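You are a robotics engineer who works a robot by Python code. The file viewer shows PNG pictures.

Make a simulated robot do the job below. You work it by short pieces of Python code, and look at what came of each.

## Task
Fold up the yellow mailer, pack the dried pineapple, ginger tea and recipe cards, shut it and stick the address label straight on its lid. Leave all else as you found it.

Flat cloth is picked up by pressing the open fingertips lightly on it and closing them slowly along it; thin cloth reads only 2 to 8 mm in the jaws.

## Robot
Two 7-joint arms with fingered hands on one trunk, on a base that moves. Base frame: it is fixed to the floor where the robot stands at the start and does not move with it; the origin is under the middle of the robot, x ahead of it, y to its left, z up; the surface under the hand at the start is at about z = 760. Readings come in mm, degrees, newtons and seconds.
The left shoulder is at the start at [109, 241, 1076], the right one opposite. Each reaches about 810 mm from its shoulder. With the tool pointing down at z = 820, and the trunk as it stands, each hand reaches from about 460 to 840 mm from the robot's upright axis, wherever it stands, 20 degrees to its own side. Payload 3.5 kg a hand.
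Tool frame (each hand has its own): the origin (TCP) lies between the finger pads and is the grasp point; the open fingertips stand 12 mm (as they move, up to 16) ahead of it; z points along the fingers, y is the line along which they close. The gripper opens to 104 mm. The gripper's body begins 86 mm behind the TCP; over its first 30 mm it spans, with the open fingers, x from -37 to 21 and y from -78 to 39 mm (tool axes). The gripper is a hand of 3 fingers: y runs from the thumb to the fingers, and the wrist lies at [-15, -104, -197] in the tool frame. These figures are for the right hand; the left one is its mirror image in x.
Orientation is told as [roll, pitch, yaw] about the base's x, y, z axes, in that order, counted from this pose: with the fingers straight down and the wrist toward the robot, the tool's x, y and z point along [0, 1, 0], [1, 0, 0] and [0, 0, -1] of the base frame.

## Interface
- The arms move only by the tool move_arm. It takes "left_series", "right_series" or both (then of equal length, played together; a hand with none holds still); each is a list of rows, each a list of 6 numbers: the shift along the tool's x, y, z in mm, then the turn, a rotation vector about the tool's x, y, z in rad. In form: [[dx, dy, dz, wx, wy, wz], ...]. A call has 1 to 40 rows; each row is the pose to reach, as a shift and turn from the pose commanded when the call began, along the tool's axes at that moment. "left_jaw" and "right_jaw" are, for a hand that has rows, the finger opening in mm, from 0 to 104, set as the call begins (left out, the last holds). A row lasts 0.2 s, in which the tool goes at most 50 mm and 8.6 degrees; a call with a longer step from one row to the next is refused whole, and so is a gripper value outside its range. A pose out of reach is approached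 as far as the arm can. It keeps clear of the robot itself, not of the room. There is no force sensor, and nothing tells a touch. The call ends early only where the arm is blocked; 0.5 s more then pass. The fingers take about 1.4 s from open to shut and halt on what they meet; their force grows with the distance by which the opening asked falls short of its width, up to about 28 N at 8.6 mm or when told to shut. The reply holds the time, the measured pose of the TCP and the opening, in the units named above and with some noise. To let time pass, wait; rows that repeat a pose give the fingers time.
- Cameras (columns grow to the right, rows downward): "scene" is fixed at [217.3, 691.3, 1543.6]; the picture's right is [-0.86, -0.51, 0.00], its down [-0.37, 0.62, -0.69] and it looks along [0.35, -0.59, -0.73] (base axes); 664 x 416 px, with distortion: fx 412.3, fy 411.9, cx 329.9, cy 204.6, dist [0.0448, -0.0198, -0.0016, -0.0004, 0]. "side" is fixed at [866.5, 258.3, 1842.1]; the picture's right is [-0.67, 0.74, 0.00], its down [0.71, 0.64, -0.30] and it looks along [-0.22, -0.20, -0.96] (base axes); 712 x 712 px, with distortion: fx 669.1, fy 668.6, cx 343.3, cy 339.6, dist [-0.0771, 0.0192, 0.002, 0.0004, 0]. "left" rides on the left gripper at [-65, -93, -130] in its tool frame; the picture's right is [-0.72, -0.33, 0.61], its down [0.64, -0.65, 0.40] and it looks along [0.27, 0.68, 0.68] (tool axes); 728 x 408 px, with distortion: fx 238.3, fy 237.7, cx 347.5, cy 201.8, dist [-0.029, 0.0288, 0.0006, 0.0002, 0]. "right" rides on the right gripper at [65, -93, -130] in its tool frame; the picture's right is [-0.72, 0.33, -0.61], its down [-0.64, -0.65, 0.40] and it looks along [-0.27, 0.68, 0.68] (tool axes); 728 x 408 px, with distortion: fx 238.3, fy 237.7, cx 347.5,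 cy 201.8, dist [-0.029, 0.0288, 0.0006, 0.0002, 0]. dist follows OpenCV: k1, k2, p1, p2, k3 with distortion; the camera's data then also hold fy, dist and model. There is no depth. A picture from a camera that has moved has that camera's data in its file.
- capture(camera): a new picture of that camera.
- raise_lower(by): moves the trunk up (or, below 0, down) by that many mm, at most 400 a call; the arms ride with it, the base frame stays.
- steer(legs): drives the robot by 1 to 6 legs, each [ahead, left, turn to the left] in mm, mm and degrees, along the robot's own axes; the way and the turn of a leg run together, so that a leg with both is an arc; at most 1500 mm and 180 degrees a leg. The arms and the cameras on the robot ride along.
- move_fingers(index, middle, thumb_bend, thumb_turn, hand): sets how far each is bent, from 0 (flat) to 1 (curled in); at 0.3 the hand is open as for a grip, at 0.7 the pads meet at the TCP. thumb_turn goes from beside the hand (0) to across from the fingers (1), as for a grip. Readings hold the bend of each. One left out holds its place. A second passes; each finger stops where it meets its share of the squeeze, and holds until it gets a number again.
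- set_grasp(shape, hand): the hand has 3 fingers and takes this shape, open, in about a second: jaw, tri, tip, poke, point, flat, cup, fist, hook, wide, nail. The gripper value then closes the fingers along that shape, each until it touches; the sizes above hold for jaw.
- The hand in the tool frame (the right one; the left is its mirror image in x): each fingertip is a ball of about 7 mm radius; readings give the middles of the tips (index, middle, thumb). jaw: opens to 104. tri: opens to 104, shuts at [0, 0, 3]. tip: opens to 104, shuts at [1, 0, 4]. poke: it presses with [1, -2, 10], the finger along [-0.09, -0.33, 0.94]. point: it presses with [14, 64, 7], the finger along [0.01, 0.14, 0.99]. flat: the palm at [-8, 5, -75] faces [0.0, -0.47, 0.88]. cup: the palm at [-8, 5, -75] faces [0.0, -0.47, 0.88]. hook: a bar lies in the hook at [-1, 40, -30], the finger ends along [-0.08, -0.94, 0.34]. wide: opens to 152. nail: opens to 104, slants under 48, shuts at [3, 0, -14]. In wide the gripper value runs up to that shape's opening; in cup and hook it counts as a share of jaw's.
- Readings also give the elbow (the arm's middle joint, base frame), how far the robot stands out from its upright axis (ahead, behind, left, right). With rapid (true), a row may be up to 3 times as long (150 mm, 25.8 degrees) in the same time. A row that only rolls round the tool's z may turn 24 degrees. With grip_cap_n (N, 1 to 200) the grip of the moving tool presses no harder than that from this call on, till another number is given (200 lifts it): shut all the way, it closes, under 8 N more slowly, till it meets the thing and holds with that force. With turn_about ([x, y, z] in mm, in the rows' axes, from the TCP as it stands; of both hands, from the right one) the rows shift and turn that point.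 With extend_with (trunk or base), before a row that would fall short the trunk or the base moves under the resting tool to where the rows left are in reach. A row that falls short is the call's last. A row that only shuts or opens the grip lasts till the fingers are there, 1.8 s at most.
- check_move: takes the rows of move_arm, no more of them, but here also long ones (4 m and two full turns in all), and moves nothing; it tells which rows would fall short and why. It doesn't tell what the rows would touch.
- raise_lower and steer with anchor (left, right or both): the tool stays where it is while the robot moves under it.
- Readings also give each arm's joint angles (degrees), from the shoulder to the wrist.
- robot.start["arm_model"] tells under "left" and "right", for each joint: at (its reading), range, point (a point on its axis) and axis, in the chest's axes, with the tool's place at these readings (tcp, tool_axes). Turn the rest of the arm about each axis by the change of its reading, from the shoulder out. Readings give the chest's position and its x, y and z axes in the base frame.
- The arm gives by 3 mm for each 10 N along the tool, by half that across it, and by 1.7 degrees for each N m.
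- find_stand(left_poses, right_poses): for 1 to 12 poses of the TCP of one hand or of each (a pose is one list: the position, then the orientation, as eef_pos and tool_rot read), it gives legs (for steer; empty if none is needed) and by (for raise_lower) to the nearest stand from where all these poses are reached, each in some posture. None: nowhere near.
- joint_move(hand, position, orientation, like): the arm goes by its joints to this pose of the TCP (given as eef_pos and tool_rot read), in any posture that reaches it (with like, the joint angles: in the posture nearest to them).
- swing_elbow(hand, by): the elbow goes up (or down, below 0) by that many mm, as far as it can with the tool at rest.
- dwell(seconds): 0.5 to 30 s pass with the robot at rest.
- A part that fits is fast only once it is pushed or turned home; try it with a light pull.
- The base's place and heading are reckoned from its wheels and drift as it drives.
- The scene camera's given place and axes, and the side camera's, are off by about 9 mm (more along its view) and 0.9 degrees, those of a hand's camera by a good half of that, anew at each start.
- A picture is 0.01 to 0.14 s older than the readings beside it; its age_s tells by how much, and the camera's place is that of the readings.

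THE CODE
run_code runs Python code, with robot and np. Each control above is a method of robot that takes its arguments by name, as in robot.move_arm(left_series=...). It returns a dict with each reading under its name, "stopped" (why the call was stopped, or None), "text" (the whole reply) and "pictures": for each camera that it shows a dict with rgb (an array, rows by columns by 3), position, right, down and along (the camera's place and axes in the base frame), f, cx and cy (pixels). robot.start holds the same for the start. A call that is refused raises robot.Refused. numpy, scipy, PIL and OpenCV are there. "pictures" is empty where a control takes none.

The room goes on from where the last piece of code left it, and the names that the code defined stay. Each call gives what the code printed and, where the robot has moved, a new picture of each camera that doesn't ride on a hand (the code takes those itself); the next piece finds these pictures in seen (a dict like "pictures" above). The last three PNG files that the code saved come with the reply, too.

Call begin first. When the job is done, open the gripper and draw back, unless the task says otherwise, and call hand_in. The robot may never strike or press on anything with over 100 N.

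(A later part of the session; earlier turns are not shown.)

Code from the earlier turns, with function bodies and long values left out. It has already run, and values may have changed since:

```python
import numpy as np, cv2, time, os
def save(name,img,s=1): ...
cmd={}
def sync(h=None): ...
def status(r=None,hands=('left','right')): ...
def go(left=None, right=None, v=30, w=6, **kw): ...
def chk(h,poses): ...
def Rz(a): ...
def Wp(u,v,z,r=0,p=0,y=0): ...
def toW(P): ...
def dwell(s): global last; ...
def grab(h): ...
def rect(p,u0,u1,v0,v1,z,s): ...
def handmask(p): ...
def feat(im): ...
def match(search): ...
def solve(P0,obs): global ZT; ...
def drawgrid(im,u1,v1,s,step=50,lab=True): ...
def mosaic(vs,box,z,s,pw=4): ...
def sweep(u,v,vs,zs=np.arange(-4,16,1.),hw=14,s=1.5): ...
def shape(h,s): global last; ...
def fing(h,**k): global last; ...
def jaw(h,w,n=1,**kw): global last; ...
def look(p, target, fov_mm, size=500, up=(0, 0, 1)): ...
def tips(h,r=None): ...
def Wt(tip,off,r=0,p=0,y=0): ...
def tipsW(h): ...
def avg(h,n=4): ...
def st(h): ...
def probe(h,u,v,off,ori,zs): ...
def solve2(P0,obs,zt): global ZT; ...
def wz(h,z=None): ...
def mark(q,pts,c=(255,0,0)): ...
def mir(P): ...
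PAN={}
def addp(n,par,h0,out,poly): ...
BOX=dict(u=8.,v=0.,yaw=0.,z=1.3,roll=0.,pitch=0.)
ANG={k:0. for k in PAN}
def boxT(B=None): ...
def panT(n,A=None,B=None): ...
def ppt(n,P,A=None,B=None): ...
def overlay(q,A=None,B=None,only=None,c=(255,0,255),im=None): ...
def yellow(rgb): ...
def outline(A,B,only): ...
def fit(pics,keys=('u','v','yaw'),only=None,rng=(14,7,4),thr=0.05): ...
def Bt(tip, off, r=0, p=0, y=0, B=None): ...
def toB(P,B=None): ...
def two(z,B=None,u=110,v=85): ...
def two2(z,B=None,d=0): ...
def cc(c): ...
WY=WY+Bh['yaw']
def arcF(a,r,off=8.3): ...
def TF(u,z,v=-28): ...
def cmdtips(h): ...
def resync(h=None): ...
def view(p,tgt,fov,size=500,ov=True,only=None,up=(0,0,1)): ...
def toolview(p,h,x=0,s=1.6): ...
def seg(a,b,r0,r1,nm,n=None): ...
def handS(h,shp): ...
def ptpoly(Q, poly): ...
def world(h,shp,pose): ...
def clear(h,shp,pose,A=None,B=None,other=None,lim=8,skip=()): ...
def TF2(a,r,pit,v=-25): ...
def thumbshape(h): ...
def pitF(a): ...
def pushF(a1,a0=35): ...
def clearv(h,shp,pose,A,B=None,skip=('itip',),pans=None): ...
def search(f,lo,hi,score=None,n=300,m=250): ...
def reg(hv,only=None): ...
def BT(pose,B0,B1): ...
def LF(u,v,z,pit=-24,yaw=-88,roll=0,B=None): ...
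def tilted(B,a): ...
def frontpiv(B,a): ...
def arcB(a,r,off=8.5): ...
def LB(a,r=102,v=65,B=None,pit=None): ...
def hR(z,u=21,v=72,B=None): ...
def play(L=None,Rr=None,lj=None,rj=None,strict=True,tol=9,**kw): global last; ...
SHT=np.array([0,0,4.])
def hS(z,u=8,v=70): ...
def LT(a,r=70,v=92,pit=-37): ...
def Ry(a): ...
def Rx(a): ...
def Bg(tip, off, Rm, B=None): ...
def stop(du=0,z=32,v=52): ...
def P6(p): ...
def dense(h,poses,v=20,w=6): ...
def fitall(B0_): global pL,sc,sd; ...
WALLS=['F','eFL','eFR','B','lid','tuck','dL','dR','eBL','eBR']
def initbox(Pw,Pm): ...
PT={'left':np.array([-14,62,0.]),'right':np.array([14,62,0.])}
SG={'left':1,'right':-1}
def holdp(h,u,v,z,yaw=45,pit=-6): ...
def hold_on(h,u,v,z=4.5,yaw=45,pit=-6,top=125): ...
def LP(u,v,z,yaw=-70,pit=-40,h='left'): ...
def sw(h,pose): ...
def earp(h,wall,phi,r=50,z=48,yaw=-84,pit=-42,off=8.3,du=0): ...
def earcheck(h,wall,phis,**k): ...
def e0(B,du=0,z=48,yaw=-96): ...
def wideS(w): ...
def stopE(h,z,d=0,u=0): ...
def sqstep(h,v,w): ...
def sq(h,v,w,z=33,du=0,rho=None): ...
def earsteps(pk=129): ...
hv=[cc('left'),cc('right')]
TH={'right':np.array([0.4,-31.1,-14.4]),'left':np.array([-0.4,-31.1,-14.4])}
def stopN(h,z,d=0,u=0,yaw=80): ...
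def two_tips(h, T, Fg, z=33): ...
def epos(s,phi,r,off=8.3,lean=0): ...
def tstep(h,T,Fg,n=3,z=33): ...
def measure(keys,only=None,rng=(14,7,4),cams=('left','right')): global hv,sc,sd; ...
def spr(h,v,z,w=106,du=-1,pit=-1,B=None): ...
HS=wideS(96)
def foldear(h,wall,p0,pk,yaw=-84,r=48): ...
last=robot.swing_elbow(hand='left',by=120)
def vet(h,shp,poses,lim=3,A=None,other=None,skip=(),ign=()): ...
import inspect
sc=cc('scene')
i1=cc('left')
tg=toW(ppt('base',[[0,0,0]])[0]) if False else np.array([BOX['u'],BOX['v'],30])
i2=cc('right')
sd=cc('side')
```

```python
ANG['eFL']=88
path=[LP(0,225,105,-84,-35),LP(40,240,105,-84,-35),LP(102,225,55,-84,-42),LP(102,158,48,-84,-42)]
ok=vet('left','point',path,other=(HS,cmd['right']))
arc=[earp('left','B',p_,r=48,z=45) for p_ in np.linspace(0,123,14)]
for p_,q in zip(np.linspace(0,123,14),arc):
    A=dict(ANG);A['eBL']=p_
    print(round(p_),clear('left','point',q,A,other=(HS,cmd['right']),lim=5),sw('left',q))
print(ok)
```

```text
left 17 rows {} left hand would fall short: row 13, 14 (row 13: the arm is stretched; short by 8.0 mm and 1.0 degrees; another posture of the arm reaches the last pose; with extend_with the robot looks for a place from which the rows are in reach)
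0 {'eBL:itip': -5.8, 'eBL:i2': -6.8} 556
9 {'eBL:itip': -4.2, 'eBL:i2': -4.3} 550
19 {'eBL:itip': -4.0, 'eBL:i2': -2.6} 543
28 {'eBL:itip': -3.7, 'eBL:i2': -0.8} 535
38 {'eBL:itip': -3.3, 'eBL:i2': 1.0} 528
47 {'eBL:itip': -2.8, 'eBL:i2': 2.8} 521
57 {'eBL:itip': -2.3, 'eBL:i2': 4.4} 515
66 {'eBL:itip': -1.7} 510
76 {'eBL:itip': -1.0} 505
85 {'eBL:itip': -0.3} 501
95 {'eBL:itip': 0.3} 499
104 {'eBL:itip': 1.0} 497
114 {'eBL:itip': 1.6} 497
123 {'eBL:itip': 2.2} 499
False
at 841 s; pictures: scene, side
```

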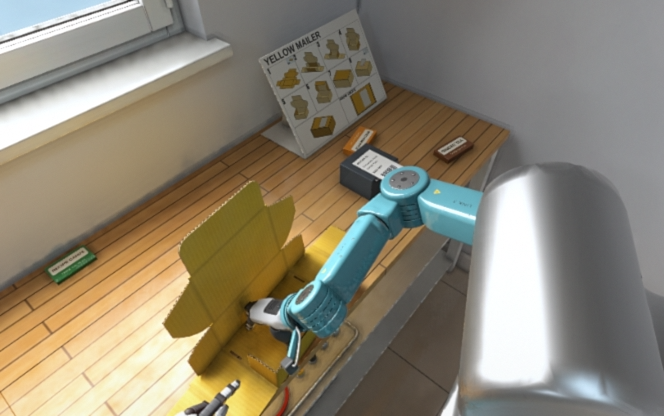

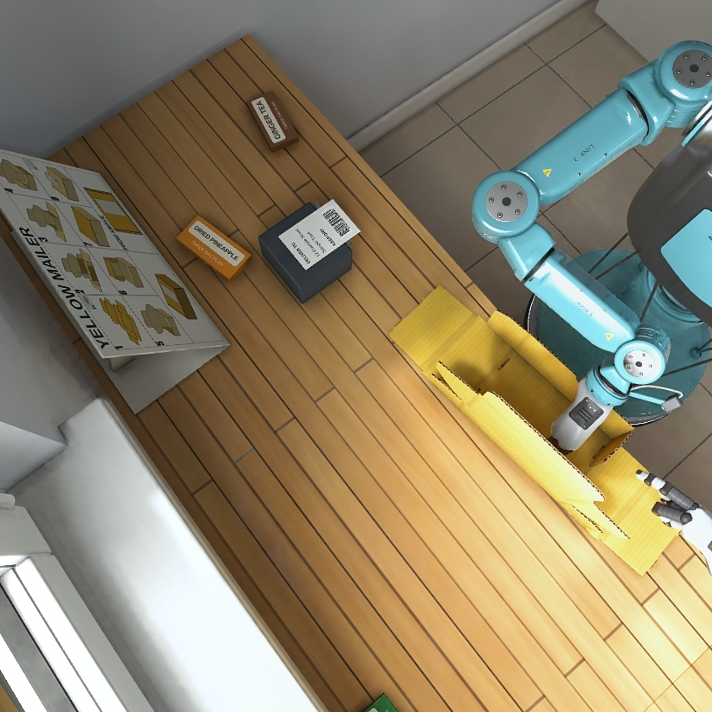

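```python
path=[LP(0,215,95,-84,-40),LP(45,205,70,-84,-42),LP(95,198,50,-84,-42),LP(96,158,46,-84,-42)]
print([sw('left',q) for q in path])
ok=vet('left','point',path,other=(HS,cmd['right']))
if ok:
    go(left=path,v=18); st('left')
    foldear('left','B',0,124)
    ANG['eBL']=88; i2=cc('right'); sd=cc('side')
    save('b.png',np.hstack([view(i2,toW(ppt('base',[[30,108,40]])[0]),260,500), view(sd,toW(ppt('base',[[30,108,40]])[0]),260,500,up=Rz(WY)@[1,0,0])]))
```

```text
[481, 530, 579, 571]
left 13 rows {} OK
left tips [[113.0, 178.4, 47.8], [115.0, 270.1, 43.7], [99.9, 217.6, 47.0]] err [ 1.2 -1.9  1.6] 0.2 loc [[-13.5, 62.1, -0.4], [9.6, -6.8, -56.6], [-17.2, 30.9, -27.3]] w 96.2
{'eBL:itip': 2.3} {}
right tips [[81.9, 62.7, 11.2], [85.4, 45.7, 10.3], [-22.5, 45.0, 11.1]] err [1.3 0.3 6. ] 0.2 loc [[6.4, 53.9, 3.8], [-10.9, 55.1, 4.6], [2.7, -51.9, 1.8]] w 89.1
fit {'u': 36.4, 'v': 10.1, 'yaw': 7.5} n [82] med px 0.32
fit {'eBL': 115.4} n [3, 3] med px 0.19
fit {'u': 36.4, 'v': 10.1, 'yaw': 7.5} n [85] med px 0.53
at 857 s; pictures: scene, side, a.png, b.png
```

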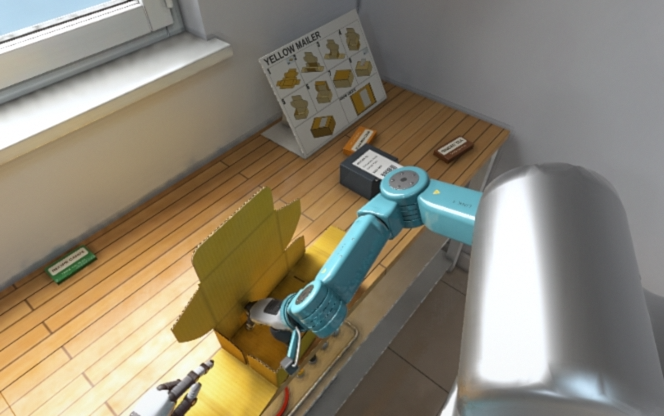

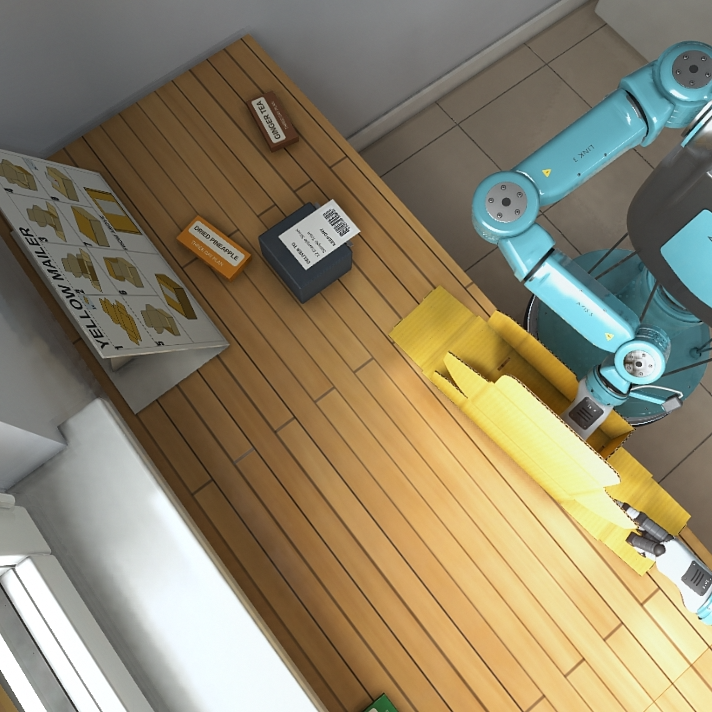

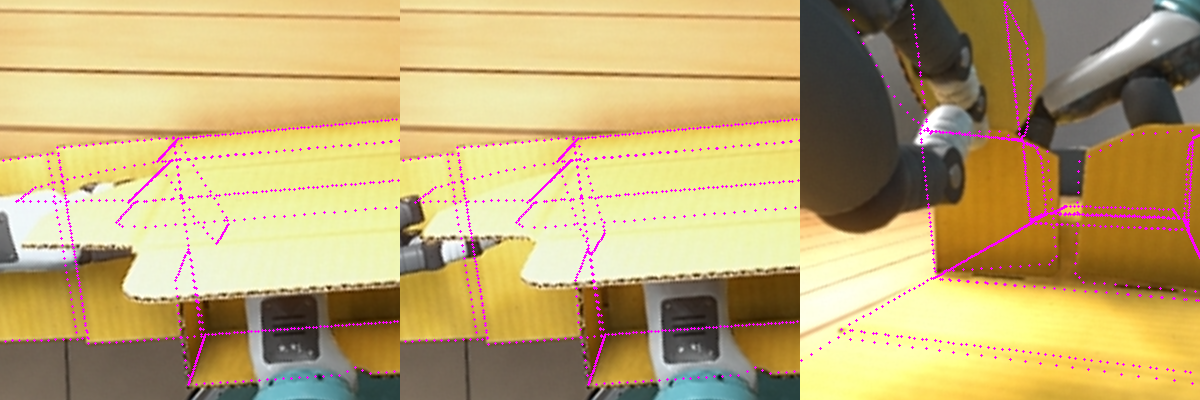

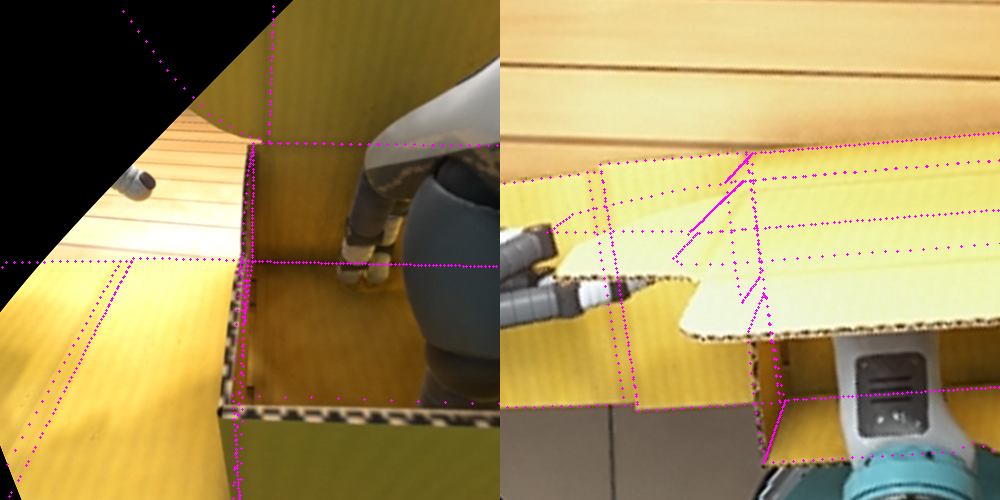

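```python
ANG['B']=93; ANG['eBL']=89
sd=cc('side'); sc=cc('scene'); 
fit([sd,sc],keys=('B','lid'),only=['B','lid','tuck','dL','dR','eBR'],rng=(20,10,4))
print(ANG)
tg=np.array([BOX['u'],BOX['v'],60])
save('a.png',np.hstack([view(sd,tg,700,700,up=Rz(WY)@[1,0,0]),view(sc,tg,700,700)]))
for z in (4.5,30,60,90,130,170):
    print(z,clear('right',wideS(60),spr('right',38,z,du=-22),lim=8))
print(PT,TH,SHT,SG)
```

```text
fit {'B': 87.8, 'lid': 2.6} n [51, 101] med px 0.69
{'base': 0.0, 'F': 88.92613502148048, 'B': 87.75904693702837, 'lid': 2.5540092257813773, 'tuck': 0, 'eFL': 88, 'eBL': 89, 'dL': 0.0, 'SL': 0.0, 'TL': 0.0, 'IL': 0.0, 'eFR': -0.7162967400496411, 'eBR': 1.557684720796774, 'dR': 0.0, 'SR': 0.0, 'TR': 0.0, 'IR': 0.0}
4.5 {'base:mtip': -5.5, 'base:itip': -4.9, 'base:ttip': -5.5, 'F:t2': -1.1, 'F:ttip': -0.4, 'F:t1': -1.7, 'bench:mtip': -2.9, 'bench:itip': -2.3, 'bench:ttip': -2.9}
30 {'F:t2': -0.7, 'F:ttip': 0.0, 'F:t1': -0.9}
60 {'F:t2': -0.1, 'F:ttip': 0.6}
90 {'F:ttip': 6.8}
130 {}
170 {}
{'left': array([-14.,  62.,   0.]), 'right': array([14., 62.,  0.])} {'right': array([  0.4, -31.1, -14.4]), 'left': array([ -0.4, -31.1, -14.4])} [0. 0. 4.] {'left': 1, 'right': -1}
at 859 s; pictures: a.png
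```

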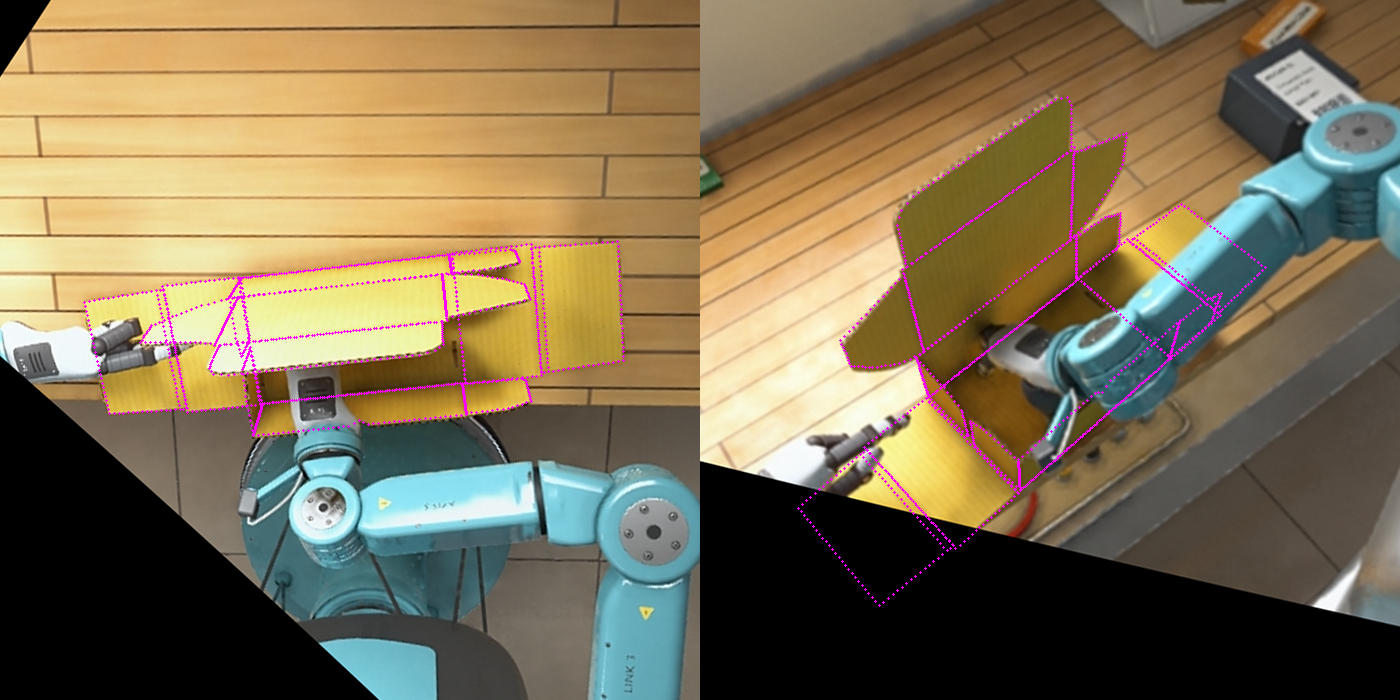

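```python
go(left=[LP(40,215,90,-84,-40),LP(-40,260,170,-60,-35)],v=22)
go(right=spr('right',38,14,du=-2.5),v=6); jaw('right',60); dwell(1.5); st('right')
path=[spr('right',38,60,du=-6),spr('right',38,105,du=-12),spr('right',38,140,du=-30),spr('right',-40,170,du=-60)]
if vet('right',wideS(60),path,ign=('base','bench')):
    go(right=path,v=20)
status()
measure(('u','v','yaw','F','B','lid'))
```

```text
right tips [[64.3, 58.9, 14.1], [67.6, 41.6, 14.7], [-9.1, 42.5, 14.0]] err [-0.2  0.6  1.1] 0.3 loc [[6.0, 36.7, 4.5], [-11.5, 37.7, 4.0], [-0.5, -38.2, 3.6]] w 61.4
right 13 rows {} OK
left [474.5, 703.5, 895.0] [-0.2, -35.1, -63.2] w 95.9 err [ 0.7 -0.4  0.6] 0.2 q [9.1, 47.0, 19.4, 119.8, 106.0, -65.8, -46.1]
right [447.5, 353.2, 932.2] [0.1, -0.9, -3.3] w 61.4 err [ 1.3 -0.8 -0.8] 0.2 q [106.9, 32.8, -81.0, 134.0, 61.0, -101.6, 95.3]
t 870.7 stopped None
fit {'u': 36.4, 'v': 11.3, 'yaw': 7.4} n [94, 57] med px 0.42
fit {'u': 39.3, 'v': 11.5, 'yaw': 7.8, 'F': 83.7, 'B': 90.1, 'lid': 0.3} n [70, 143, 141, 82] med px 0.58
at 871 s; pictures: scene, side
```

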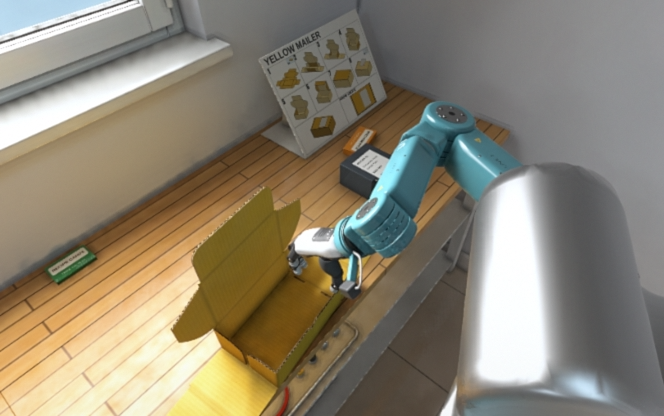

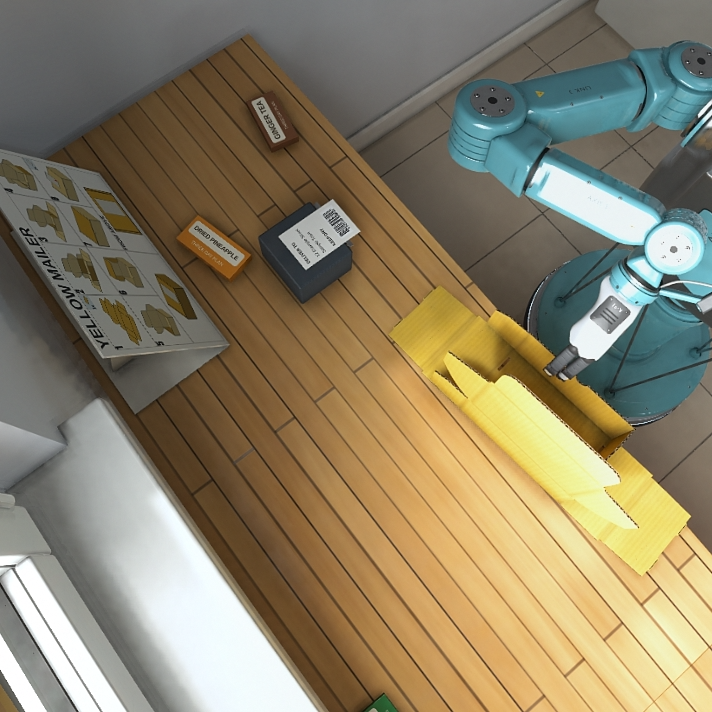

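```python
BOX.update(u=36.8,v=11.3,yaw=7.5); fit([sd,sc]+hv,keys=('F','B','lid'),only=WALLS,rng=(8,4))
tg=np.array([BOX['u'],BOX['v'],60])
save('a.png',np.hstack([view(sd,tg,700,600,up=Rz(WY)@[1,0,0]),view(sc,tg,500,600)]))
save('b.png',np.hstack([view(hv[0],tg,420,600),view(hv[1],tg,420,600)]))
hold=spr('left',-38,4.5,du=-2.5); print('hold sw',sw('left',hold))
for wall,yw in (('F',-84),('B',-84),('B',-70),('B',-60)):
    for p_ in (0,30,60,90,124):
        q=earp('right',wall,p_,r=48,z=45,yaw=yw); A=dict(ANG);A['e'+wall+'R']=p_
        print(wall,yw,p_,sw('right',q),np.round(toW(q[0]+q[1]@[-15,-104,-197.])),clear('right','point',q,A,other=(HS,hold),lim=25,skip=('itip',)))
```

```text
fit {'F': 85.5, 'B': 87.5, 'lid': 3.0} n [75, 145, 133, 76] med px 0.65
hold sw 443
F -84 0 463 [  14. -408.   80.] {'eFR:i1': 5.9, 'eFR:ttip': 17.4, 'eFR:i2': -5.0, 'IR:mtip': 21.3, 'IR:m2': 21.1, 'IR:t2': 24.1, 'IR:ttip': 24.8, 'IR:t1': 23.9, 'bench:mtip': 23.9, 'bench:m2': 23.7, 'bench:t2': 21.2, 'bench:ttip': 21.9, 'bench:t1': 19.7, 'disp:wrist': 8.8}
F -84 30 480 [  39. -403.   80.] {'eFR:i1': 13.7, 'eFR:i2': 0.4, 'SR:t2': 23.3, 'SR:ttip': 24.0, 'TR:t2': 20.2, 'TR:ttip': 20.9, 'IR:mtip': 21.3, 'IR:m2': 21.1, 'IR:t2': 18.6, 'IR:ttip': 19.3, 'IR:t1': 17.1, 'bench:mtip': 23.9, 'bench:m2': 23.7, 'bench:t2': 21.2, 'bench:ttip': 21.9, 'bench:t1': 19.7, 'bench:cam': 19.9, 'disp:wrist': -15.8, 'disp:flange': 7.9}
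F -84 60 490 [  57. -385.   80.] {'eFR:i1': 23.2, 'eFR:i2': 5.5, 'SR:t2': 18.7, 'SR:ttip': 19.4, 'TR:t2': 18.6, 'TR:ttip': 19.3, 'IR:mtip': 21.3, 'IR:m2': 21.1, 'IR:t2': 18.6, 'IR:ttip': 19.7, 'IR:t1': 17.1, 'bench:mtip': 23.9, 'bench:m2': 23.7, 'bench:t2': 21.2, 'bench:ttip': 21.9, 'bench:t1': 19.7, 'bench:cam': 19.9, 'disp:wrist': -34.3, 'disp:flange': 2.1}
F -84 90 489 [  65. -361.   80.] {'eFR:i2': 8.8, 'SR:mtip': 21.4, 'SR:m2': 21.2, 'SR:t2': 18.6, 'SR:ttip': 19.3, 'SR:t1': 21.5, 'TR:mtip': 21.3, 'TR:t2': 18.6, 'TR:m2': 21.1, 'TR:t1': 18.5, 'IR:mtip': 21.8, 'IR:t2': 18.6, 'IR:m2': 21.6, 'IR:t1': 17.1, 'bench:mtip': 23.9, 'bench:m2': 23.7, 'bench:t2': 21.2, 'bench:ttip': 21.9, 'bench:t1': 19.7, 'bench:cam': 19.9, 'disp:wrist': -36.0, 'disp:flange': 20.8}
F -84 124 476 [  58. -334.   80.] {'eFR:i2': 9.6, 'SR:mtip': 21.3, 'SR:m2': 21.1, 'SR:t2': 18.6, 'SR:ttip': 19.3, 'SR:t1': 17.1, 'TR:t2': 20.8, 'TR:t1': 19.3, 'IR:t2': 24.3, 'IR:t1': 22.8, 'bench:mtip': 23.9, 'bench:m2': 23.7, 'bench:t2': 21.2, 'bench:ttip': 21.9, 'bench:t1': 19.7, 'bench:cam': 19.9, 'disp:wrist': -9.0}
B -84 0 587 [ 171. -387.   80.] {'eBR:i1': 5.8, 'eBR:ttip': 13.9, 'eBR:i2': -3.6, 'SR:t2': 24.5, 'TR:t2': 21.3, 'TR:ttip': 22.0, 'IR:t2': 19.0, 'IR:ttip': 19.7, 'IR:t1': 17.7, 'bench:mtip': 23.9, 'bench:m2': 23.7, 'bench:t2': 21.2, 'bench:ttip': 21.9, 'bench:t1': 19.7, 'bench:cam': 19.9, 'disp:wrist': -55.0, 'disp:cam': 14.6, 'disp:flange': -7.1, 'disp:stalk': 24.6}
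B -84 30 565 [ 146. -388.   80.] {'eBR:i1': 13.9, 'eBR:ttip': 21.1, 'eBR:i2': 2.2, 'SR:t2': 23.3, 'SR:ttip': 24.0, 'TR:t2': 20.2, 'TR:ttip': 20.9, 'IR:mtip': 21.6, 'IR:m2': 21.4, 'IR:t2': 18.6, 'IR:ttip': 19.3, 'IR:t1': 17.1, 'bench:mtip': 23.9, 'bench:m2': 23.7, 'bench:t2': 21.2, 'bench:ttip': 21.9, 'bench:t1': 19.7, 'bench:cam': 19.9, 'disp:wrist': -55.0, 'disp:cam': 16.1, 'disp:flange': -8.1}
B -84 60 543 [ 124. -377.   80.] {'eBR:i1': 23.4, 'eBR:i2': 6.4, 'SR:t2': 18.7, 'SR:ttip': 19.4, 'TR:t2': 18.6, 'TR:ttip': 19.3, 'IR:mtip': 21.3, 'IR:m2': 21.1, 'IR:t2': 18.6, 'IR:ttip': 19.7, 'IR:t1': 17.1, 'bench:mtip': 23.9, 'bench:m2': 23.7, 'bench:t2': 21.2, 'bench:ttip': 21.9, 'bench:t1': 19.7, 'bench:cam': 19.9, 'disp:wrist': -55.0, 'disp:flange': 3.6}
B -84 90 526 [ 110. -355.   80.] {'eBR:i2': 8.8, 'SR:mtip': 21.4, 'SR:m2': 21.2, 'SR:t2': 18.6, 'SR:ttip': 19.3, 'SR:t1': 21.5, 'TR:mtip': 21.3, 'TR:t2': 18.6, 'TR:m2': 21.1, 'TR:t1': 18.5, 'IR:mtip': 21.8, 'IR:t2': 18.6, 'IR:m2': 21.6, 'IR:t1': 17.1, 'bench:mtip': 23.9, 'bench:m2': 23.7, 'bench:t2': 21.2, 'bench:ttip': 21.9, 'bench:t1': 19.7, 'bench:cam': 19.9, 'disp:wrist': -35.3, 'disp:flange': 24.9}
B -84 124 520 [ 110. -327.   80.] {'eBR:i2': 8.5, 'SR:mtip': 21.3, 'SR:m2': 21.1, 'SR:t2': 18.6, 'SR:ttip': 19.3, 'SR:t1': 17.1, 'TR:t2': 20.8, 'TR:t1': 19.3, 'IR:cam': 18.9, 'IR:t2': 24.3, 'IR:t1': 22.8, 'bench:mtip': 23.9, 'bench:m2': 23.7, 'bench:t2': 21.2, 'bench:ttip': 21.9, 'bench:t1': 19.7, 'bench:cam': 19.9, 'disp:wrist': -6.9}
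B -70 0 533 [ 109. -388.   80.] {'eBR:i1': 4.4, 'eBR:ttip': 13.8, 'eBR:i2': -7.6, 'SR:t2': 22.8, 'SR:ttip': 23.5, 'TR:t2': 19.9, 'TR:ttip': 20.6, 'IR:mtip': 22.9, 'IR:m2': 22.7, 'IR:t2': 18.6, 'IR:ttip': 19.3, 'IR:t1': 17.1, 'bench:mtip': 23.9, 'bench:m2': 23.7, 'bench:t2': 21.2, 'bench:ttip': 21.9, 'bench:t1': 19.7, 'bench:cam': 19.9, 'disp:wrist': -55.0, 'disp:flange': -9.1}
B -70 30 513 [  84. -389.   80.] {'eBR:i1': 9.9, 'eBR:ttip': 17.4, 'eBR:i2': 0.1, 'SR:t2': 21.7, 'SR:ttip': 22.4, 'TR:t2': 19.3, 'TR:ttip': 20.0, 'IR:mtip': 21.3, 'IR:m2': 21.1, 'IR:t2': 18.6, 'IR:ttip': 19.3, 'IR:t1': 17.1, 'bench:mtip': 23.9, 'bench:m2': 23.7, 'bench:t2': 21.2, 'bench:ttip': 21.9, 'bench:t1': 19.7, 'bench:cam': 19.9, 'disp:wrist': -55.0, 'disp:flange': -10.1}
B -70 60 491 [  61. -378.   80.] {'eBR:i1': 19.6, 'eBR:i2': 5.1, 'SR:t2': 18.6, 'SR:ttip': 19.3, 'TR:t2': 18.6, 'TR:ttip': 19.3, 'IR:mtip': 21.3, 'IR:m2': 21.1, 'IR:t2': 18.6, 'IR:ttip': 20.4, 'IR:t1': 17.1, 'bench:mtip': 23.9, 'bench:m2': 23.7, 'bench:t2': 21.2, 'bench:ttip': 21.9, 'bench:t1': 19.7, 'bench:cam': 19.9, 'disp:wrist': -38.3, 'disp:flange': 2.5}
B -70 90 473 [  48. -356.   80.] {'eBR:i2': 8.6, 'SR:mtip': 21.5, 'SR:m2': 21.3, 'SR:t2': 18.6, 'SR:ttip': 19.3, 'SR:t1': 19.5, 'TR:mtip': 21.3, 'TR:t2': 18.6, 'TR:m2': 21.1, 'TR:t1': 17.5, 'IR:mtip': 21.6, 'IR:t2': 18.6, 'IR:m2': 21.4, 'IR:t1': 17.1, 'bench:mtip': 23.9, 'bench:m2': 23.7, 'bench:t2': 21.2, 'bench:ttip': 21.9, 'bench:t1': 19.7, 'bench:cam': 19.9, 'disp:wrist': -19.6}
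B -70 124 467 [  48. -328.   80.] {'eBR:i2': 9.6, 'SR:mtip': 21.3, 'SR:m2': 21.1, 'SR:t2': 18.6, 'SR:ttip': 19.3, 'SR:t1': 17.1, 'TR:t2': 22.8, 'TR:t1': 21.3, 'IR:t1': 24.9, 'bench:mtip': 23.9, 'bench:m2': 23.7, 'bench:t2': 21.2, 'bench:ttip': 21.9, 'bench:t1': 19.7, 'bench:cam': 19.9, 'disp:wrist': 1.0}
B -60 0 494 [  65. -380.   80.] {'eBR:i1': 4.9, 'eBR:ttip': 14.9, 'eBR:i2': -8.5, 'SR:t2': 20.9, 'SR:ttip': 21.6, 'TR:t2': 18.9, 'TR:ttip': 19.6, 'IR:mtip': 21.3, 'IR:m2': 21.1, 'IR:t2': 18.6, 'IR:ttip': 19.3, 'IR:t1': 17.1, 'bench:mtip': 23.9, 'bench:m2': 23.7, 'bench:t2': 21.2, 'bench:ttip': 21.9, 'bench:t1': 19.7, 'bench:cam': 19.9, 'disp:wrist': -41.9, 'disp:flange': -2.6}
B -60 30 474 [  40. -381.   80.] {'eBR:i1': 7.5, 'eBR:ttip': 15.6, 'eBR:i2': -1.5, 'SR:t2': 20.2, 'SR:ttip': 20.9, 'TR:t2': 18.7, 'TR:ttip': 19.4, 'IR:mtip': 21.3, 'IR:m2': 21.1, 'IR:t2': 18.6, 'IR:ttip': 19.3, 'IR:t1': 17.1, 'bench:mtip': 23.9, 'bench:m2': 23.7, 'bench:t2': 21.2, 'bench:ttip': 21.9, 'bench:t1': 19.7, 'bench:cam': 19.9, 'disp:wrist': -16.7, 'disp:flange': 4.3}
B -60 60 452 [  17. -369.   80.] {'eBR:i1': 16.6, 'eBR:ttip': 23.8, 'eBR:i2': 3.8, 'SR:t2': 18.6, 'SR:ttip': 19.3, 'TR:t2': 18.6, 'TR:ttip': 19.7, 'TR:t1': 23.8, 'IR:mtip': 21.3, 'IR:m2': 21.1, 'IR:t2': 18.6, 'IR:ttip': 21.9, 'IR:t1': 17.1, 'bench:mtip': 23.9, 'bench:m2': 23.7, 'bench:t2': 21.2, 'bench:ttip': 21.9, 'bench:t1': 19.7, 'bench:cam': 19.9, 'disp:wrist': 5.9}
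B -60 90 436 [   4. -348.   80.] {'eBR:i2': 8.0, 'SR:mtip': 21.4, 'SR:m2': 21.2, 'SR:t2': 18.6, 'SR:ttip': 19.3, 'SR:t1': 17.6, 'TR:mtip': 21.3, 'TR:t2': 18.6, 'TR:m2': 21.1, 'TR:t1': 17.1, 'IR:mtip': 21.9, 'IR:t2': 18.7, 'IR:m2': 21.7, 'IR:t1': 17.2, 'bench:mtip': 23.9, 'bench:m2': 23.7, 'bench:t2': 21.2, 'bench:ttip': 21.9, 'bench:t1': 19.7, 'bench:cam': 21.1, 'disp:wrist': 23.9}
B -60 124 429 [   4. -319.   80.] {'eBR:i2': 10.0, 'SR:mtip': 21.3, 'SR:m2': 21.1, 'SR:t2': 18.6, 'SR:ttip': 19.3, 'SR:t1': 17.1, 'TR:t1': 24.6, 'bench:mtip': 23.9, 'bench:m2': 23.7, 'bench:t2': 21.2, 'bench:ttip': 21.9, 'bench:t1': 19.7, 'bench:cam': 21.0}
at 871 s; pictures: a.png, b.png
```

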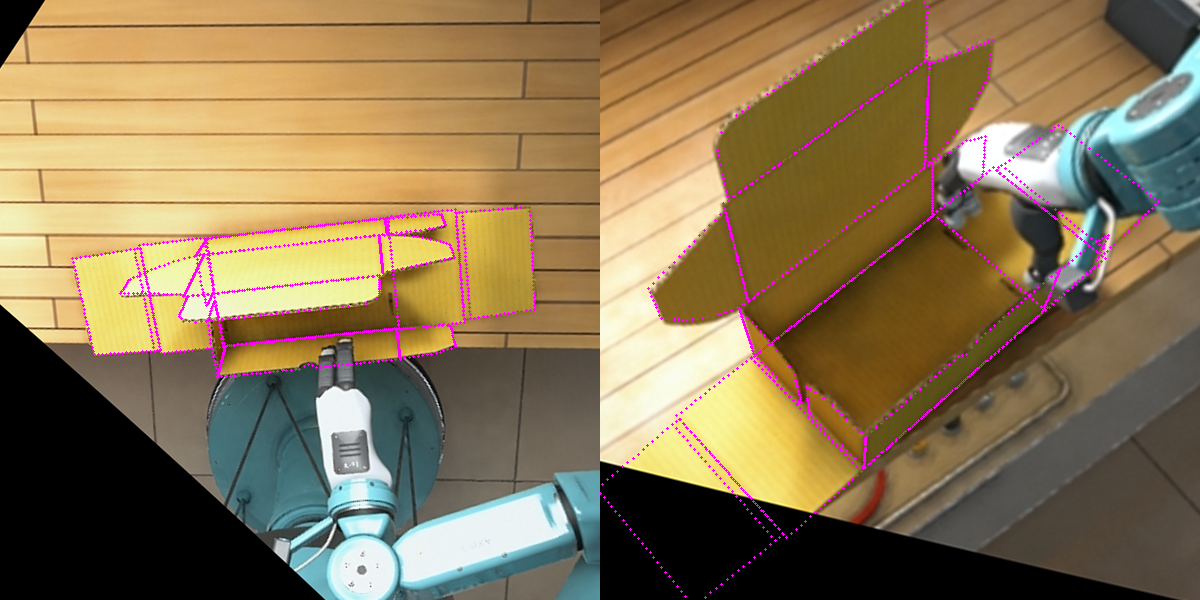

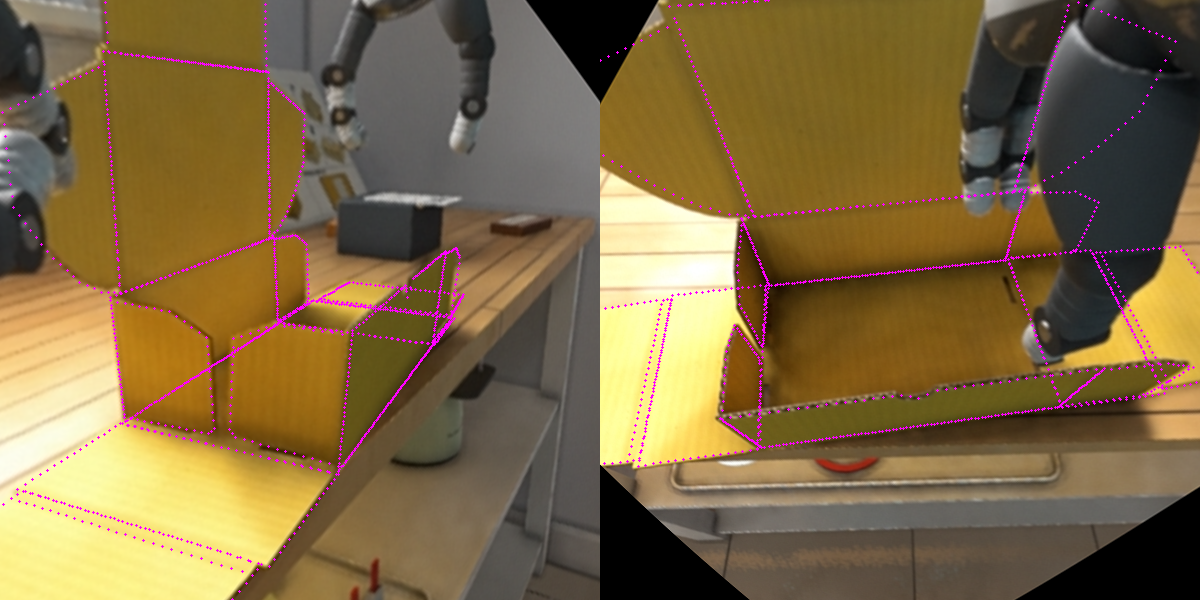

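```python
go(left=LP(-150,330,220,-50,-30),v=30)
shape('right','jaw'); jaw('right',44); dwell(1.5); st('right')
def fp(h,v,z,B=None,F=None,du=0,pit=None):
    F=ANG['F'] if F is None else F
    return Bt((-71-z/np.tan(np.radians(F))+du,v,z),SHT,0,(F-90) if pit is None else pit,0,B)
path=[fp('right',0,125),fp('right',0,52)]
if vet('right',wideS(44),path):
    go(right=path,v=18); st('right')
    i2=cc('right'); save('a.png',view(i2,toW(ppt('base',[[-71,0,50]])[0]),260,600))
```

```text
right tips [[10.5, -27.7, 169.1], [13.8, -44.9, 168.0], [-45.5, -40.8, 168.7]] err [ 1.7  0.1 -1. ] 0.2 loc [[6.0, 27.7, 3.3], [-11.5, 28.7, 4.5], [0.4, -29.5, 2.8]] w 44.3
right 8 rows {} OK
right tips [[-8.7, 13.0, 56.1], [-6.3, -4.3, 55.2], [-65.5, -0.1, 52.6]] err [1.5 1.9 1.6] 0.2 loc [[6.0, 28.6, 3.7], [-11.5, 28.7, 4.5], [0.4, -29.5, 2.8]] w 44.3
at 879 s; pictures: scene, side, a.png
```

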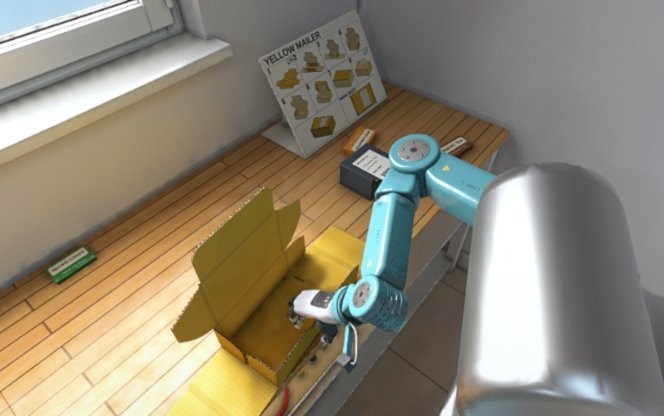

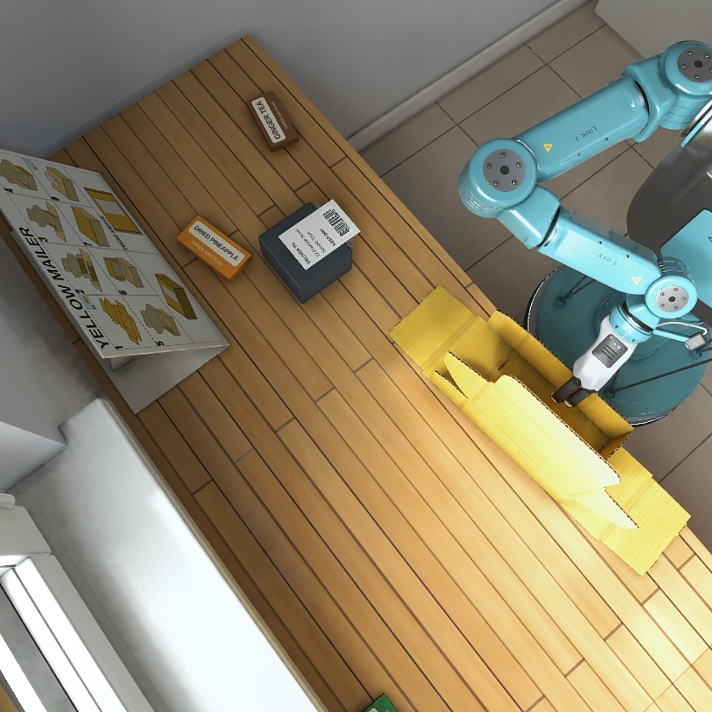

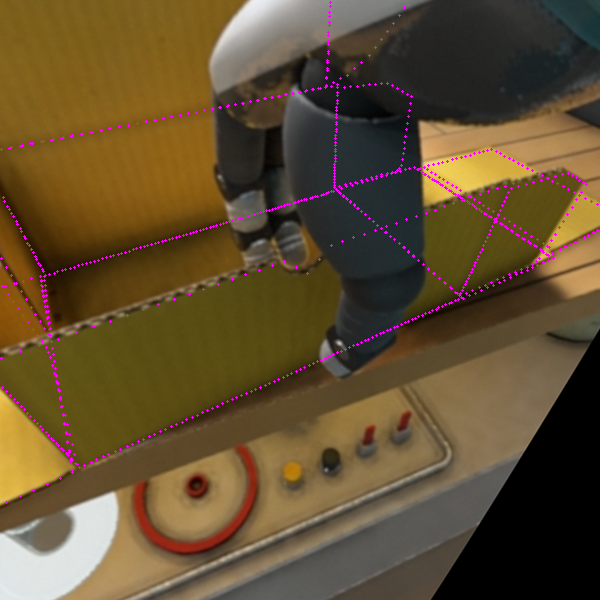

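```python
jaw('right',0,grip_cap_n=20); dwell(0.5); st('right')
B1=dict(BOX); B1.update(u=33,v=150,yaw=-8)
Bm=dict(BOX); Bm.update(u=40,v=80,yaw=0)
path=[fp('right',0,52,B=Bm),fp('right',0,52,B=B1)]
print([sw('right',q) for q in path]); c=chk('right',dense('right',path)); print(c[:300])
if c.startswith('every'):
    go(right=path,v=10,w=2); st('right'); BOX.update(B1)
    measure(('u','v','yaw','F','B','lid'))
    tg=np.array([BOX['u'],BOX['v'],60])
    save('a.png',np.hstack([view(sd,tg,700,600,up=Rz(WY)@[1,0,0]),view(sc,tg,500,600)]))
```

```text
right tips [[-31.8, 9.1, 54.7], [-28.5, -7.9, 54.7], [-43.5, 2.9, 55.1]] err [1.4 2.1 1.4] 0.2 loc [[4.9, 5.3, 3.1], [-12.4, 6.3, 3.2], [0.3, -7.1, 1.8]] w 2.1
[359, 440]
every row is in reach
right fingertips at the last pose, as now bent (base frame): [[467.0, 556.0, 813.0], [462.0, 539.0, 813.0], [454.0, 555.0, 813.0]]
right tips [[-35.5, 167.2, 52.9], [-37.3, 147.7, 53.0], [-48.8, 161.9, 52.7]] err [ 1.1 -0.3 -0.2] 0.3 loc [[7.7, 3.9, 3.2], [-11.9, 4.8, 3.2], [0.6, -8.6, 2.4]] w 1.1
fit {'u': 27.4, 'v': 147.3, 'yaw': -10.4} n [72, 41] med px 0.56
fit {'u': 29.5, 'v': 145.8, 'yaw': -8.9, 'F': 87.0, 'B': 89.4, 'lid': 1.2} n [75, 118, 110, 71] med px 0.81
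at 886 s; pictures: scene, side, a.png
```

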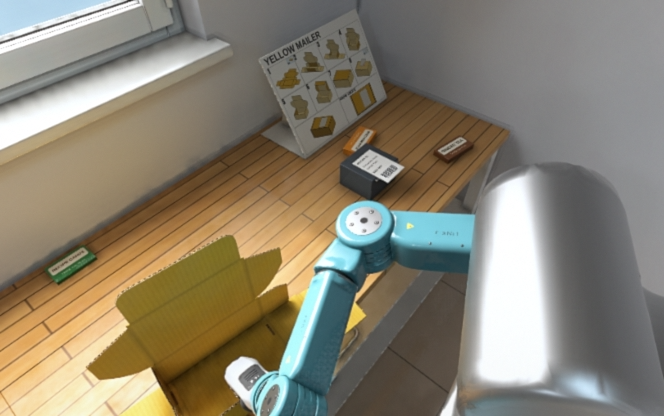

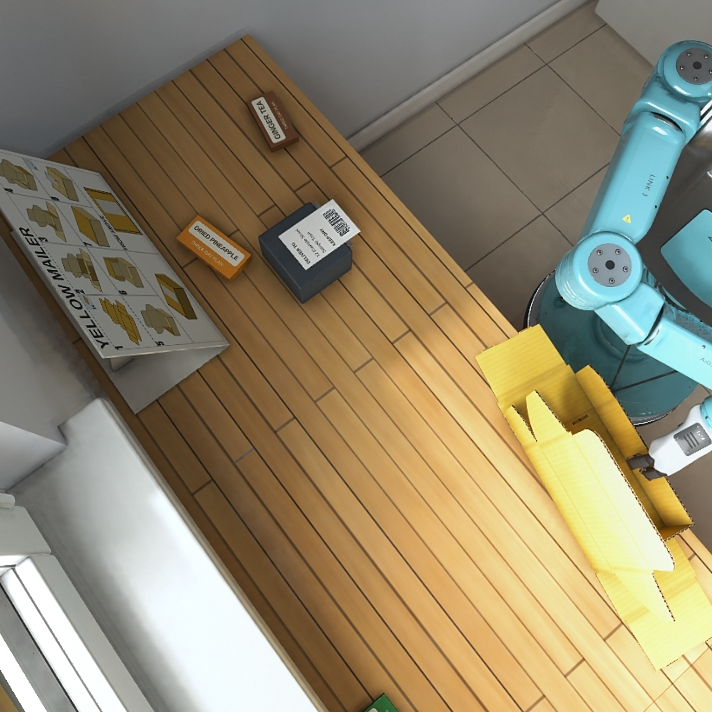

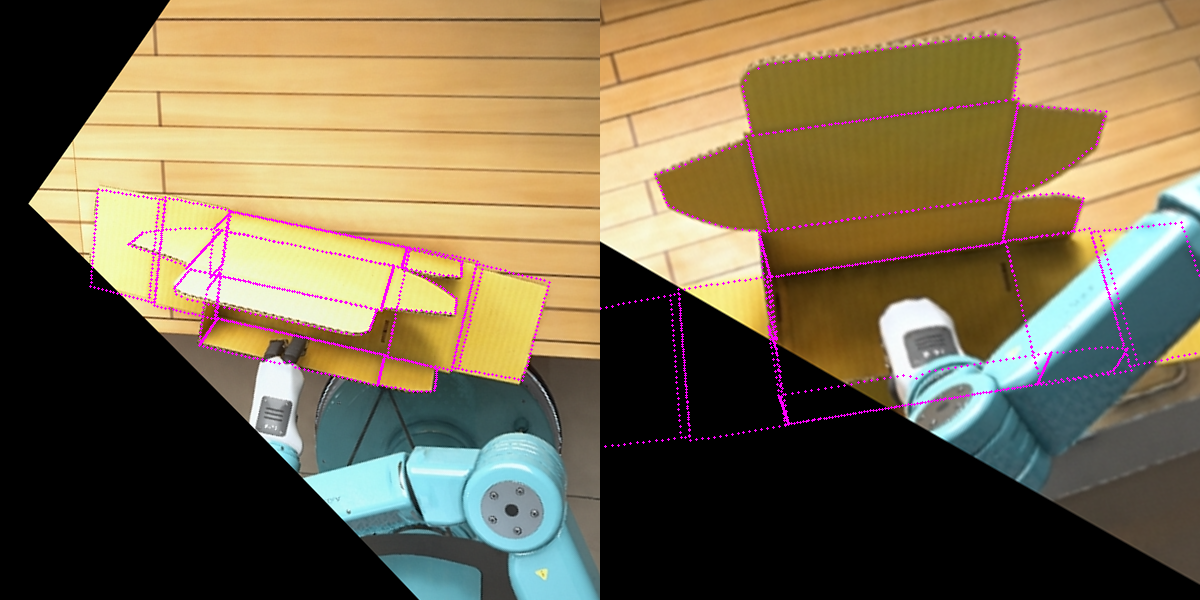

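```python
jaw('right',40,grip_cap_n=200); dwell(1.0)
go(right=[fp('right',0,130),fp('right',-120,170,du=-50)],v=22)
import types
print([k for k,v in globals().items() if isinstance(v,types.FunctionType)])
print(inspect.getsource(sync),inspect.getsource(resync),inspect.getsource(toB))
print({k:last[k] for k in last if k not in('pictures','text')})
```

```text
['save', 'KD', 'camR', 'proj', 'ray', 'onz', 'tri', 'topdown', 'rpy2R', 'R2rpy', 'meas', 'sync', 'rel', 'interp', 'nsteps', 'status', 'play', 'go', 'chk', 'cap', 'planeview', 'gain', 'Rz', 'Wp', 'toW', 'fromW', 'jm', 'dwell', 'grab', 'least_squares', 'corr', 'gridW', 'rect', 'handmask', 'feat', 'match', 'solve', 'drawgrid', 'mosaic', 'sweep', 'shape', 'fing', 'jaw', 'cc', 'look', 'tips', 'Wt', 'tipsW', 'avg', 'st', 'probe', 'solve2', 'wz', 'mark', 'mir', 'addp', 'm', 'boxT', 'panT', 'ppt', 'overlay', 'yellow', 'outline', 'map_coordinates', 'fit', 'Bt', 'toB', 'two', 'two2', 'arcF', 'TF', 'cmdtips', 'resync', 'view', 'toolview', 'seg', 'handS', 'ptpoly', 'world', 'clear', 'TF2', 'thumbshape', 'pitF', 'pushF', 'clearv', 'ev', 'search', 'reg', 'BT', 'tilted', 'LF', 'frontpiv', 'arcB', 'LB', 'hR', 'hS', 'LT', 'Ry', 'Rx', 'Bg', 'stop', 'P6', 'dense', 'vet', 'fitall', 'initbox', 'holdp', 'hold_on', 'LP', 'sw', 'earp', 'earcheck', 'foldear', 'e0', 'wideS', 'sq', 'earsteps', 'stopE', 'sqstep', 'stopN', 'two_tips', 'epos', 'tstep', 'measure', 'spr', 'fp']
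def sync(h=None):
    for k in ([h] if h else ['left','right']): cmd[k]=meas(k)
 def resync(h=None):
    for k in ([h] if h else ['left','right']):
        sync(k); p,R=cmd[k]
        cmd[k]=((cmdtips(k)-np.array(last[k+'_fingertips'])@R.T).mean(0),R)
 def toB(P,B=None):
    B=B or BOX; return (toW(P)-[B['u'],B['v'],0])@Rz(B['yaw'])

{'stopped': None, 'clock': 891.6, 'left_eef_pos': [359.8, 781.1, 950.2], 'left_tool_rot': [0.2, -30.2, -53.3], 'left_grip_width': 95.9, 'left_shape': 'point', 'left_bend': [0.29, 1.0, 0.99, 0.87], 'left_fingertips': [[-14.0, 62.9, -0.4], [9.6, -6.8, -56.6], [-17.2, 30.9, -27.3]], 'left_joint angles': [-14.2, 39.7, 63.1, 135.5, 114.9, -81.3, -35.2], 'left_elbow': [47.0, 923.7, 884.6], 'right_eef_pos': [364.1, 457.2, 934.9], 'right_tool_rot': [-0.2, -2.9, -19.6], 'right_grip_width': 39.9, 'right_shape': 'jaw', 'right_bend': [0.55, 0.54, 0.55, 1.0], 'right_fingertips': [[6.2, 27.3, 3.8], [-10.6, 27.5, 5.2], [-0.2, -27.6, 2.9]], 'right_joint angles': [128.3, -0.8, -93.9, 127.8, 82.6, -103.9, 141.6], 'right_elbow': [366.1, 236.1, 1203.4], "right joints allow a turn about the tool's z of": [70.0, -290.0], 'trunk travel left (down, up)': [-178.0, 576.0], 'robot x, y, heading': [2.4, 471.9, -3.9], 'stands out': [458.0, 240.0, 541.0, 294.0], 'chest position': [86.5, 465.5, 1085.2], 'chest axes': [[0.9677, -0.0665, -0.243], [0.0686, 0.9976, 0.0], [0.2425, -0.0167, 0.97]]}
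at 892 s; pictures: scene, side
```

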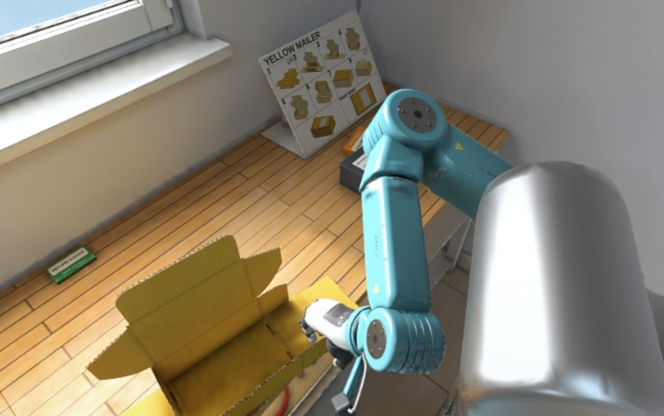

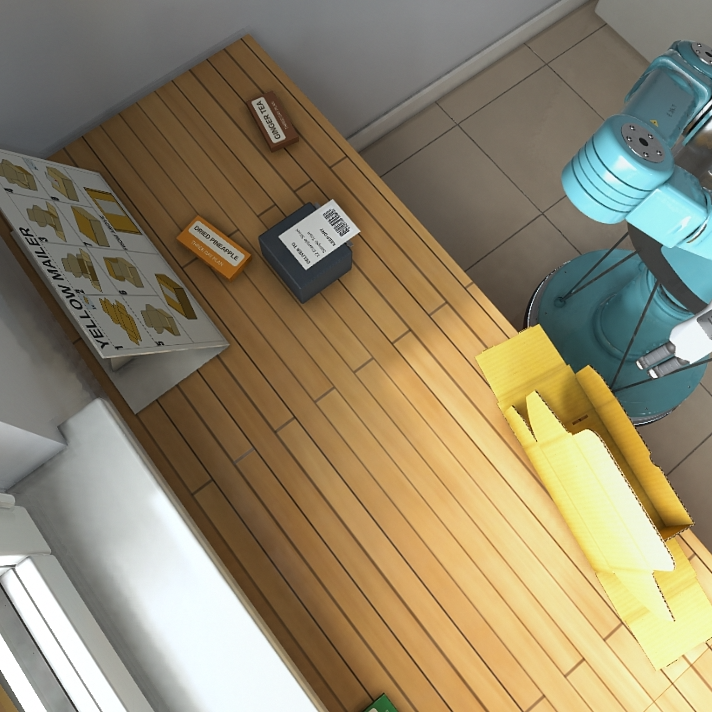

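```python
def rpose():
    x,y,h=last['robot x, y, heading']; w=toW([x,y,0]); return w[0],w[1],h-WY
def drive(u,v,hd,turn_first=False,**kw):
    global last
    u0,v0,h0=rpose(); d=Rz(hd if turn_first else h0).T@[u-u0,v-v0,0]
    legs=[[float(d[0]),float(d[1]),0.]]; t=[[0.,0.,float(hd-h0)]] if abs(hd-h0)>0.5 else []
    last=robot.steer(legs=t+legs if turn_first else legs+t,**kw); sync(); print('drive',np.round(rpose(),1),last['stopped'])
def Rp(h,a,l,z,r=0,p=0,y=0):
    # pose in the robot's own axes; l and y are given for the left hand and mirrored for the right
    u,v,hd=rpose(); w=Rz(hd)@[a,l*SG[h],0]+[u,v,z]
    return Wp(*w,r*SG[h],p,hd+y*SG[h])
print(np.round(rpose(),1),tipsW('left'),tipsW('right'))
drive(-484,178,-9,turn_first=True)
print(tipsW('left'),tipsW('right')); status()
```

```text
[-476.    -5.5    7. ] [[-153.012371    318.87030674  222.14342611]
 [-202.6288932   395.85863169  235.7260822 ]
 [-185.64697859  344.20439938  229.28598433]] [[ -90.01311446   50.4719276   172.4644625 ]
 [ -92.28902918   33.81982234  171.13495035]
 [-145.22581892   52.44450172  170.6080636 ]]
drive [-485.7  177.2   -9.1] None
[[ -83.52926188  403.75879566  220.40678224]
 [-109.71964988  491.54232962  233.88286259]
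 [-107.8011421   437.18784139  227.56392773]] [[ -95.4815408   126.84223568  172.5057632 ]
 [-102.26361049  111.46199636  171.20508291]
 [-148.01437021  143.96009744  170.7562942 ]]
left [459.2, 855.1, 948.4] [-0.1, -30.2, -69.3] w 95.9 err [0. 0. 0.] 0.0 q [-14.1, 39.7, 63.1, 135.3, 115.0, -81.2, -35.2]
right [375.2, 540.8, 935.0] [-0.3, -2.8, -35.6] w 39.9 err [0. 0. 0.] 0.0 q [128.2, -0.7, -94.0, 127.7, 82.6, -103.9, 141.4]
t 894.3 stopped None
at 894 s; pictures: scene, side
```

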